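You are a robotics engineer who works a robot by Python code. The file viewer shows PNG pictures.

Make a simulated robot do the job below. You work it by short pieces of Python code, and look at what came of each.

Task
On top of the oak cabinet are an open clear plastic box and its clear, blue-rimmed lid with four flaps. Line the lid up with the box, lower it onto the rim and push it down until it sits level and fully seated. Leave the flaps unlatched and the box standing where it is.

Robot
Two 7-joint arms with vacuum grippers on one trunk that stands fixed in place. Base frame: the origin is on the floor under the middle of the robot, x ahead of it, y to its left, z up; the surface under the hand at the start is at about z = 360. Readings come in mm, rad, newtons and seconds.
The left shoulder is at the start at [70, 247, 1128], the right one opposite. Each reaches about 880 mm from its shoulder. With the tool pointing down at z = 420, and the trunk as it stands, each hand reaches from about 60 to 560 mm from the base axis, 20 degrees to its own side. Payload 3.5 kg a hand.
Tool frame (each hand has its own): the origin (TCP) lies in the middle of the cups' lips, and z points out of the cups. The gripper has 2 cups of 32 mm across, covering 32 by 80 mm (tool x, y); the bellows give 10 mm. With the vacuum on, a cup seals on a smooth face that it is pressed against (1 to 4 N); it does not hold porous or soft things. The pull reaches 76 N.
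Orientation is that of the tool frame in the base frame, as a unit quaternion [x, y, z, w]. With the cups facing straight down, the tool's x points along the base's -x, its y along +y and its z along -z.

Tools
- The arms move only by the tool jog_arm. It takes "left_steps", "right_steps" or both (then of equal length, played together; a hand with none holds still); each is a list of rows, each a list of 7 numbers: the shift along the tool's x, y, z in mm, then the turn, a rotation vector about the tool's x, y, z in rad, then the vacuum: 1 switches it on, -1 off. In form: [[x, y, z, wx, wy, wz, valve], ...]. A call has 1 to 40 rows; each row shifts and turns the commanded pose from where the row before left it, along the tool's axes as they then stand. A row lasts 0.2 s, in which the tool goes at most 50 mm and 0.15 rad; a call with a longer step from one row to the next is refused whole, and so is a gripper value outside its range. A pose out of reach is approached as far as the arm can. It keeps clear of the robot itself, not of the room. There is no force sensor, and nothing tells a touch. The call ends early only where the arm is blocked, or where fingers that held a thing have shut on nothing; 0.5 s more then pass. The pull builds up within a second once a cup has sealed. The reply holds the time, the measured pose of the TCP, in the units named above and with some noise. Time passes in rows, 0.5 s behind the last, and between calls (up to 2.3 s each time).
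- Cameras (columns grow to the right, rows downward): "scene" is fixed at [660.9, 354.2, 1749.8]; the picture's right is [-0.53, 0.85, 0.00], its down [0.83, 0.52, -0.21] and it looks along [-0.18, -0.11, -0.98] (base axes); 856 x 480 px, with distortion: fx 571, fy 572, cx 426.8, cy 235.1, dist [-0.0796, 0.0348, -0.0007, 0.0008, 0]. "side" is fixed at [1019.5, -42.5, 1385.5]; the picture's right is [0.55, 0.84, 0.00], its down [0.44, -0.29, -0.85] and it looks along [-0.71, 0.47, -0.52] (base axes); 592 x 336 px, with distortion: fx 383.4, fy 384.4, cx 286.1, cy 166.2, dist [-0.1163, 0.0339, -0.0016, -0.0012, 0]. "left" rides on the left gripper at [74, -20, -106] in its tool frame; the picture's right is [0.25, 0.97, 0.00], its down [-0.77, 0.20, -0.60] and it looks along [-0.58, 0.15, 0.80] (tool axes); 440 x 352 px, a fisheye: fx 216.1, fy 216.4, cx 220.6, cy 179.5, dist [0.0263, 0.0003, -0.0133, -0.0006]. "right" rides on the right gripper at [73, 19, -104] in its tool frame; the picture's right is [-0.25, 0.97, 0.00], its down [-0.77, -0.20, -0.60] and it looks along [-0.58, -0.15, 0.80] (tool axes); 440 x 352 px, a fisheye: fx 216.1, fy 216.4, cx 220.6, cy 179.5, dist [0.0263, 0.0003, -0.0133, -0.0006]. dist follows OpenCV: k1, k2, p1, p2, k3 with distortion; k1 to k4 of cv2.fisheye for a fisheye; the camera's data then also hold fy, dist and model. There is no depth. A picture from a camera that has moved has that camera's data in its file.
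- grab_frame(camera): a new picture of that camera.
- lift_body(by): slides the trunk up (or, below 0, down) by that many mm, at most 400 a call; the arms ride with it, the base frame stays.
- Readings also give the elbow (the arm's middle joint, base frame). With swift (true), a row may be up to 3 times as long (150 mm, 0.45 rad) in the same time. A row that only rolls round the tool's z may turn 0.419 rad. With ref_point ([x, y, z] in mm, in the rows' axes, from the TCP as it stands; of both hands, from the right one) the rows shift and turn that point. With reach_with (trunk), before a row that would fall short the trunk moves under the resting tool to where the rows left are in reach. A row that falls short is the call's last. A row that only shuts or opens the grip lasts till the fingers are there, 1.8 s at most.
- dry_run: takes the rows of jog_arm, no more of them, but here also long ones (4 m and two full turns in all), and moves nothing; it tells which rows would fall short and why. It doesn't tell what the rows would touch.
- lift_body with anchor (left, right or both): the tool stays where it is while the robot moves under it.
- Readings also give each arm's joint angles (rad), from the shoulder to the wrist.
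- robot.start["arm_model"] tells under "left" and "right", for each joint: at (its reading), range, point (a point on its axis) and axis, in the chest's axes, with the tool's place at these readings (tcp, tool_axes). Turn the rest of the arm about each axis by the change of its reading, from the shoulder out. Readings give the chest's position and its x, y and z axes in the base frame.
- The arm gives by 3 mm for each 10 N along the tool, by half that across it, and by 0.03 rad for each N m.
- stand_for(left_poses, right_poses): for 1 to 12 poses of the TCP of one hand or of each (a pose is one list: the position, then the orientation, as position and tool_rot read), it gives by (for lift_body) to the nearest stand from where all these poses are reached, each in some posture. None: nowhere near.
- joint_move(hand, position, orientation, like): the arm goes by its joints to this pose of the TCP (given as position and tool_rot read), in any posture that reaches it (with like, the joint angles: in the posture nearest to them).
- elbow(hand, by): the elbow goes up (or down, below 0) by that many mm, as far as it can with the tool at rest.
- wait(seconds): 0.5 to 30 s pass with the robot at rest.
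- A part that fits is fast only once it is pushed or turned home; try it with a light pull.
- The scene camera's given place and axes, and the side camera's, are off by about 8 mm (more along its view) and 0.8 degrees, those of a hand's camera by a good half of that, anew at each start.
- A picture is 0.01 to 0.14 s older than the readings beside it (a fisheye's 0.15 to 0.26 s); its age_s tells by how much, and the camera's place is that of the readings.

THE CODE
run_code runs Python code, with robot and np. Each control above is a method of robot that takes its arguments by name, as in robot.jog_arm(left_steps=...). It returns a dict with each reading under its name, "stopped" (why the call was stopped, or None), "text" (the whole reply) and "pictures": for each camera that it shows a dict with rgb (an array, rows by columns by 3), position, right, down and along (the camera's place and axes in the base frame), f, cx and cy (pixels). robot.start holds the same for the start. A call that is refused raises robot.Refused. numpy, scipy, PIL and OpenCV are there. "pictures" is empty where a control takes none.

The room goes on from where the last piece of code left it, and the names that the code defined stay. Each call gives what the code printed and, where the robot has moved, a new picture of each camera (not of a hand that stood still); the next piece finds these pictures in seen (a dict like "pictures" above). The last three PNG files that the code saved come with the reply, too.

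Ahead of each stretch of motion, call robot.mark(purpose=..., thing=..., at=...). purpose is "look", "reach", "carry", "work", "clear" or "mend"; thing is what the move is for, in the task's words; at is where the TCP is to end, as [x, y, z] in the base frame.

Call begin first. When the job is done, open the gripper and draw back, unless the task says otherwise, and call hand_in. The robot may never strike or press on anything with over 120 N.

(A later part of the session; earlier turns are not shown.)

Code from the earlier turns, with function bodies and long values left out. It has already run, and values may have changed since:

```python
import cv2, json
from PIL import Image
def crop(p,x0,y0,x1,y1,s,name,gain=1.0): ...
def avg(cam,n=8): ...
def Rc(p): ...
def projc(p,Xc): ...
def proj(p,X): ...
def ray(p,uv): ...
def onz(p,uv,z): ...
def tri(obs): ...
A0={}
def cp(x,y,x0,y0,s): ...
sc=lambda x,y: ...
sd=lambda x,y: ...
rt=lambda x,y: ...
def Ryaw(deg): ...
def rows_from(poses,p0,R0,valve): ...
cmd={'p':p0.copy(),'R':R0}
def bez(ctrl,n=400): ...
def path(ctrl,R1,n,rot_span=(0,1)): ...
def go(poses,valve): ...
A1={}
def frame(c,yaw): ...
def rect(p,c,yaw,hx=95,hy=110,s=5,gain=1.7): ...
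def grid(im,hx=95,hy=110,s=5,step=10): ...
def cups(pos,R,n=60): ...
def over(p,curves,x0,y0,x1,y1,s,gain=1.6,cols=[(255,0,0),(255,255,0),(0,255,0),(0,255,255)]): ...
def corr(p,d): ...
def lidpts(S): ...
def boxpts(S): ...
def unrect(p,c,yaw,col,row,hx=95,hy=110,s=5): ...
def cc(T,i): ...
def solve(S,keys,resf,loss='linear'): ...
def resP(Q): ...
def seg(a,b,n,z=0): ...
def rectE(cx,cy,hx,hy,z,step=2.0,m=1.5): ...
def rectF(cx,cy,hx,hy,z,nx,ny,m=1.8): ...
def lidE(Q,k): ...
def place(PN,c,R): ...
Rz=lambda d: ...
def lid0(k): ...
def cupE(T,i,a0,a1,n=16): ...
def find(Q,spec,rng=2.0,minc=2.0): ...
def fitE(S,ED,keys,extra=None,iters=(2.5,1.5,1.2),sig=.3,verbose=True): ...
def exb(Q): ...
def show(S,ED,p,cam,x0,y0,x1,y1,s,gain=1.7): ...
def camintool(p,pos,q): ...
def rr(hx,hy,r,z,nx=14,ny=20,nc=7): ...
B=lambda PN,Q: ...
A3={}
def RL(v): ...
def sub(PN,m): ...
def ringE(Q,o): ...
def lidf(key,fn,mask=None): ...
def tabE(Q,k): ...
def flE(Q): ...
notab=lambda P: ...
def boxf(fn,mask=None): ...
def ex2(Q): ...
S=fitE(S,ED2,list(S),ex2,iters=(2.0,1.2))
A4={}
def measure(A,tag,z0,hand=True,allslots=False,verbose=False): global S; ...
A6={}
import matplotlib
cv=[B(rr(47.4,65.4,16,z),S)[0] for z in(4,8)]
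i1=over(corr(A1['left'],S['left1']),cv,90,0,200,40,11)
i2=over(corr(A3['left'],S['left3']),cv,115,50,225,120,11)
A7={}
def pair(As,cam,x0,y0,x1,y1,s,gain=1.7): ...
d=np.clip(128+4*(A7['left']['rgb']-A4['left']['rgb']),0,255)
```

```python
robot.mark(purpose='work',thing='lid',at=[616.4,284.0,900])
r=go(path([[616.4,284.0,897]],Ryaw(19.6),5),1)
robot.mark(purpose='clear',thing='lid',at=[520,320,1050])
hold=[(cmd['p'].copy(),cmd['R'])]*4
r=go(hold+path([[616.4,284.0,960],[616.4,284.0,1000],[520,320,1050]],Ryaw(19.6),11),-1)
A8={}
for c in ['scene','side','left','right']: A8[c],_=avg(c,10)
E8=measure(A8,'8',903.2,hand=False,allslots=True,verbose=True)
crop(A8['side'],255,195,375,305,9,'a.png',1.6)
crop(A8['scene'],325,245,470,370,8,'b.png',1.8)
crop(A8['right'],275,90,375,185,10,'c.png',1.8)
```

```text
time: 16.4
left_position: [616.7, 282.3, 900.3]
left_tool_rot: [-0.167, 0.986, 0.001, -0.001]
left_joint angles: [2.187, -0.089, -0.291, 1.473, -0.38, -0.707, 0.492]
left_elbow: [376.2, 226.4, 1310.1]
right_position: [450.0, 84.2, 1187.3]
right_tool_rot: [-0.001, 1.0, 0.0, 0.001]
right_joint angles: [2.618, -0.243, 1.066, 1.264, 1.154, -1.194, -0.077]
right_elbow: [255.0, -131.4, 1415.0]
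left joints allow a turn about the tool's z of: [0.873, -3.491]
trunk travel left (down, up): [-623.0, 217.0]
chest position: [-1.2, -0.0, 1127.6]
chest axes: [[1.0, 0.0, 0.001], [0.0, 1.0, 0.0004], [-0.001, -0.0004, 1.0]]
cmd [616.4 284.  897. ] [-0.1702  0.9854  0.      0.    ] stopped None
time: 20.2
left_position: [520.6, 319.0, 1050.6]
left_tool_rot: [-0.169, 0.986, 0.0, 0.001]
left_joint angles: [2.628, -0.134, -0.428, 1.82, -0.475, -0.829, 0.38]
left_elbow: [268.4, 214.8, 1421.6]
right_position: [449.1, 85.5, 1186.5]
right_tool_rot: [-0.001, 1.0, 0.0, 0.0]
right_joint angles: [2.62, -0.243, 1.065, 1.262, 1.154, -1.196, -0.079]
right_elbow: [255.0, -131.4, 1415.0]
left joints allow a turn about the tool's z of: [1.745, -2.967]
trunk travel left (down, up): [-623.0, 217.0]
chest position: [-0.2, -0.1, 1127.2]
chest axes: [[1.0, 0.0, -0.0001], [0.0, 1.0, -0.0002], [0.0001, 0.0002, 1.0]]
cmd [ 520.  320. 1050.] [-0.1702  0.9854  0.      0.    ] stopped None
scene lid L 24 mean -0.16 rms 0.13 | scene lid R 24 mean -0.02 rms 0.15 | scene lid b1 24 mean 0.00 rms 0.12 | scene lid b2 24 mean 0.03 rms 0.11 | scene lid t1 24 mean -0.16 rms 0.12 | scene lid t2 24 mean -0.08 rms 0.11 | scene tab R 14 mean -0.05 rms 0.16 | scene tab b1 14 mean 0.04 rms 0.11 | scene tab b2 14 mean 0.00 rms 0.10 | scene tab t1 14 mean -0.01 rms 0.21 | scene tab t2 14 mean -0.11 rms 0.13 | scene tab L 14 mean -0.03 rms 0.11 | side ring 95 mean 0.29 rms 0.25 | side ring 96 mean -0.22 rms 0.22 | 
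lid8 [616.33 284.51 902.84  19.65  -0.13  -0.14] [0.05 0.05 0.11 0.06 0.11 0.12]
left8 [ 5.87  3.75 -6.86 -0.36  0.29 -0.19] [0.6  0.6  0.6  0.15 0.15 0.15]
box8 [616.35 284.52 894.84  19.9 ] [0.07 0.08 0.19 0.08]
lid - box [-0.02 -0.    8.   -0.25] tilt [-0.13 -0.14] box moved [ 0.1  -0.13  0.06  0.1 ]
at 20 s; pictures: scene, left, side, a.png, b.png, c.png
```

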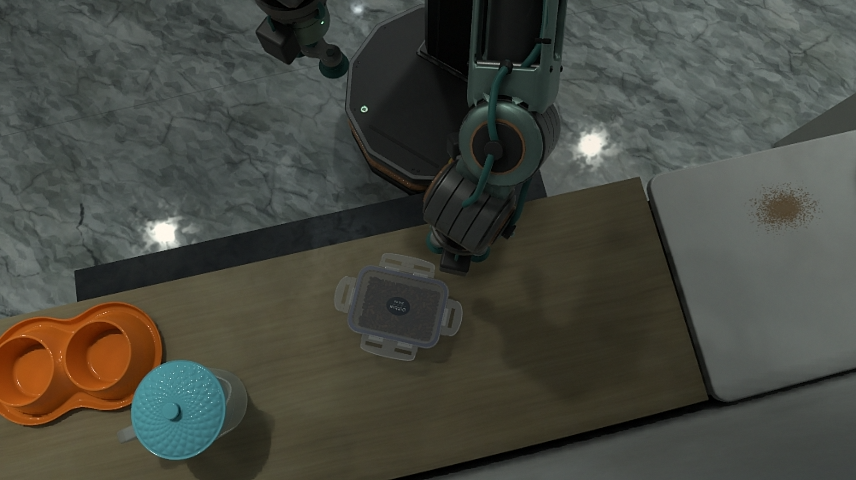

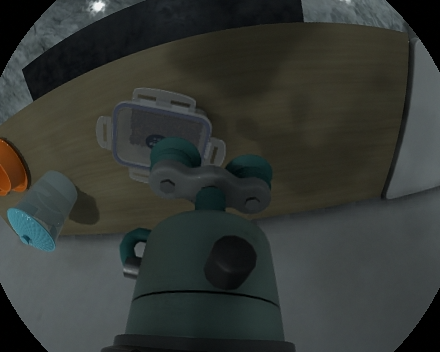

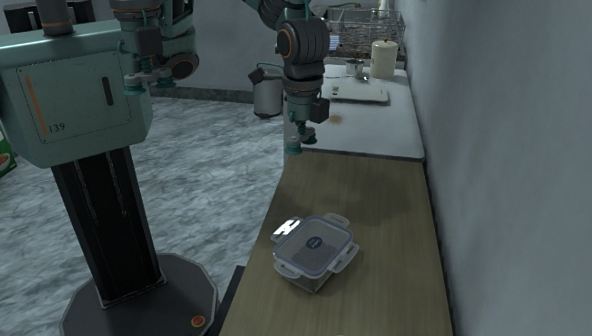

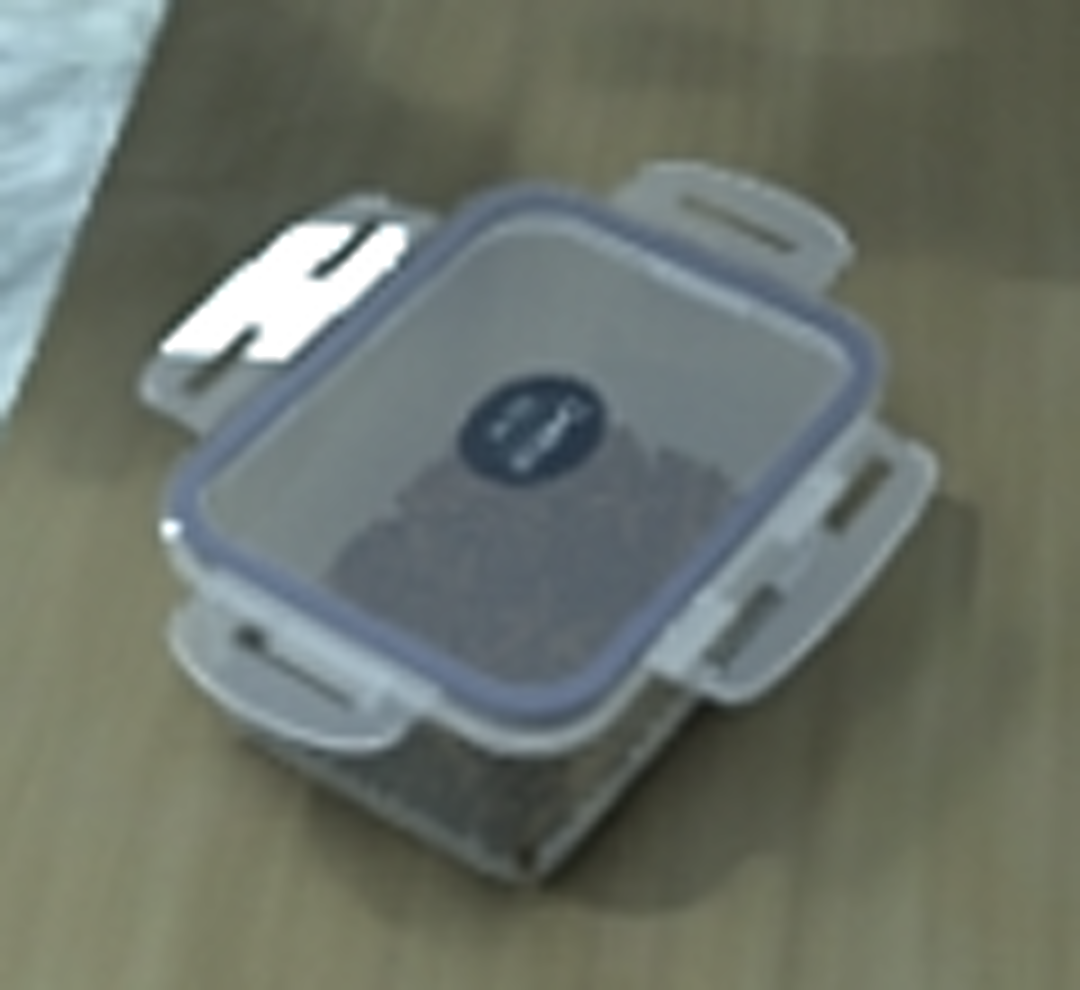

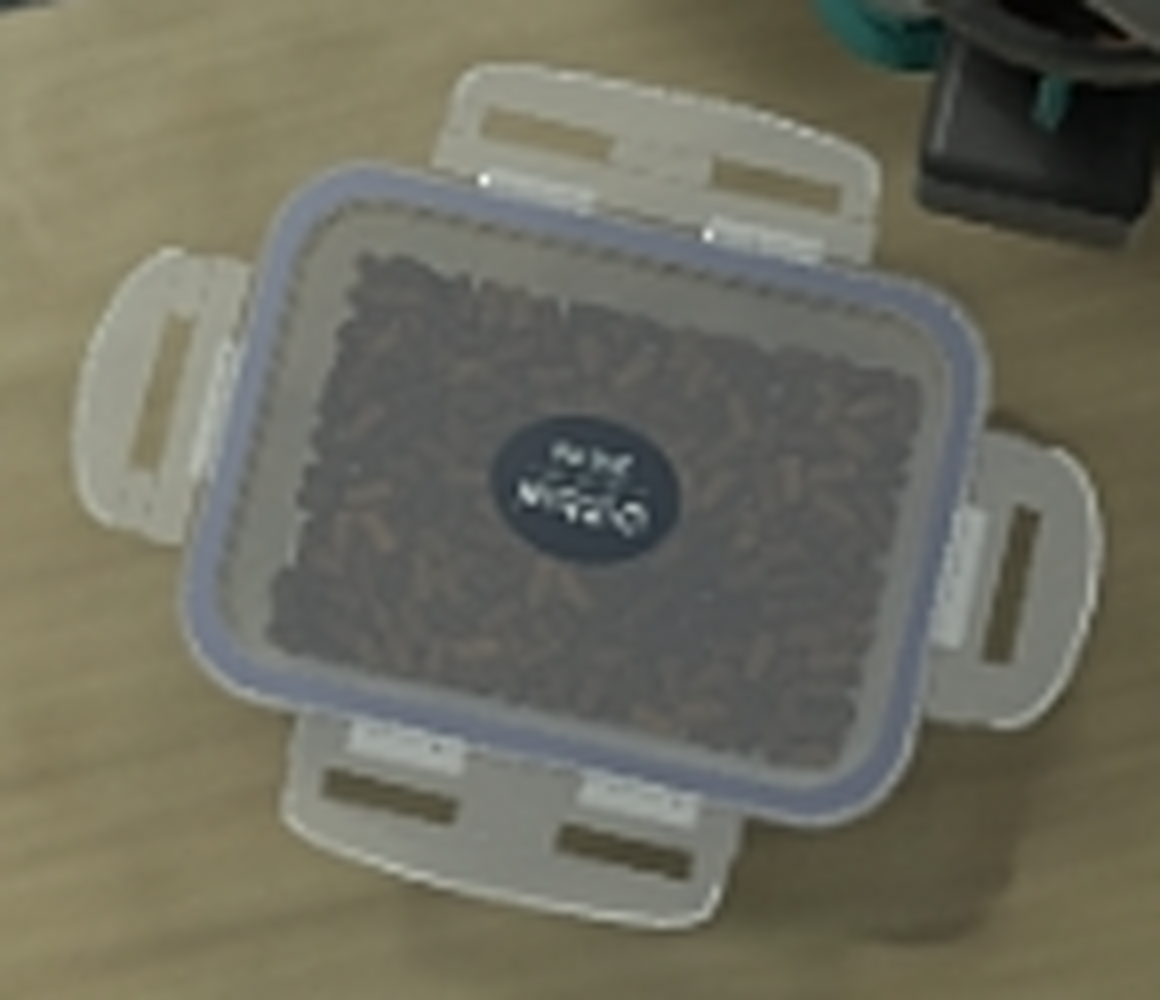

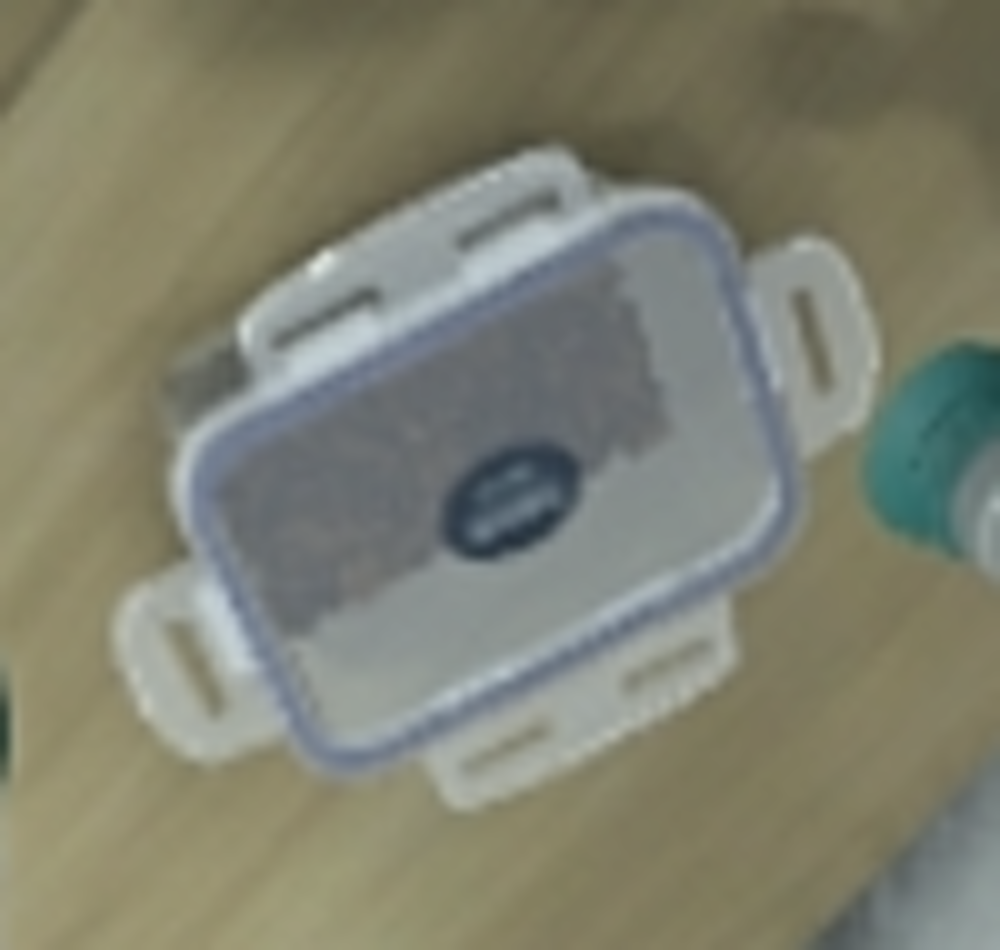

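Request:
hand_in()

```text
Handed in.
```

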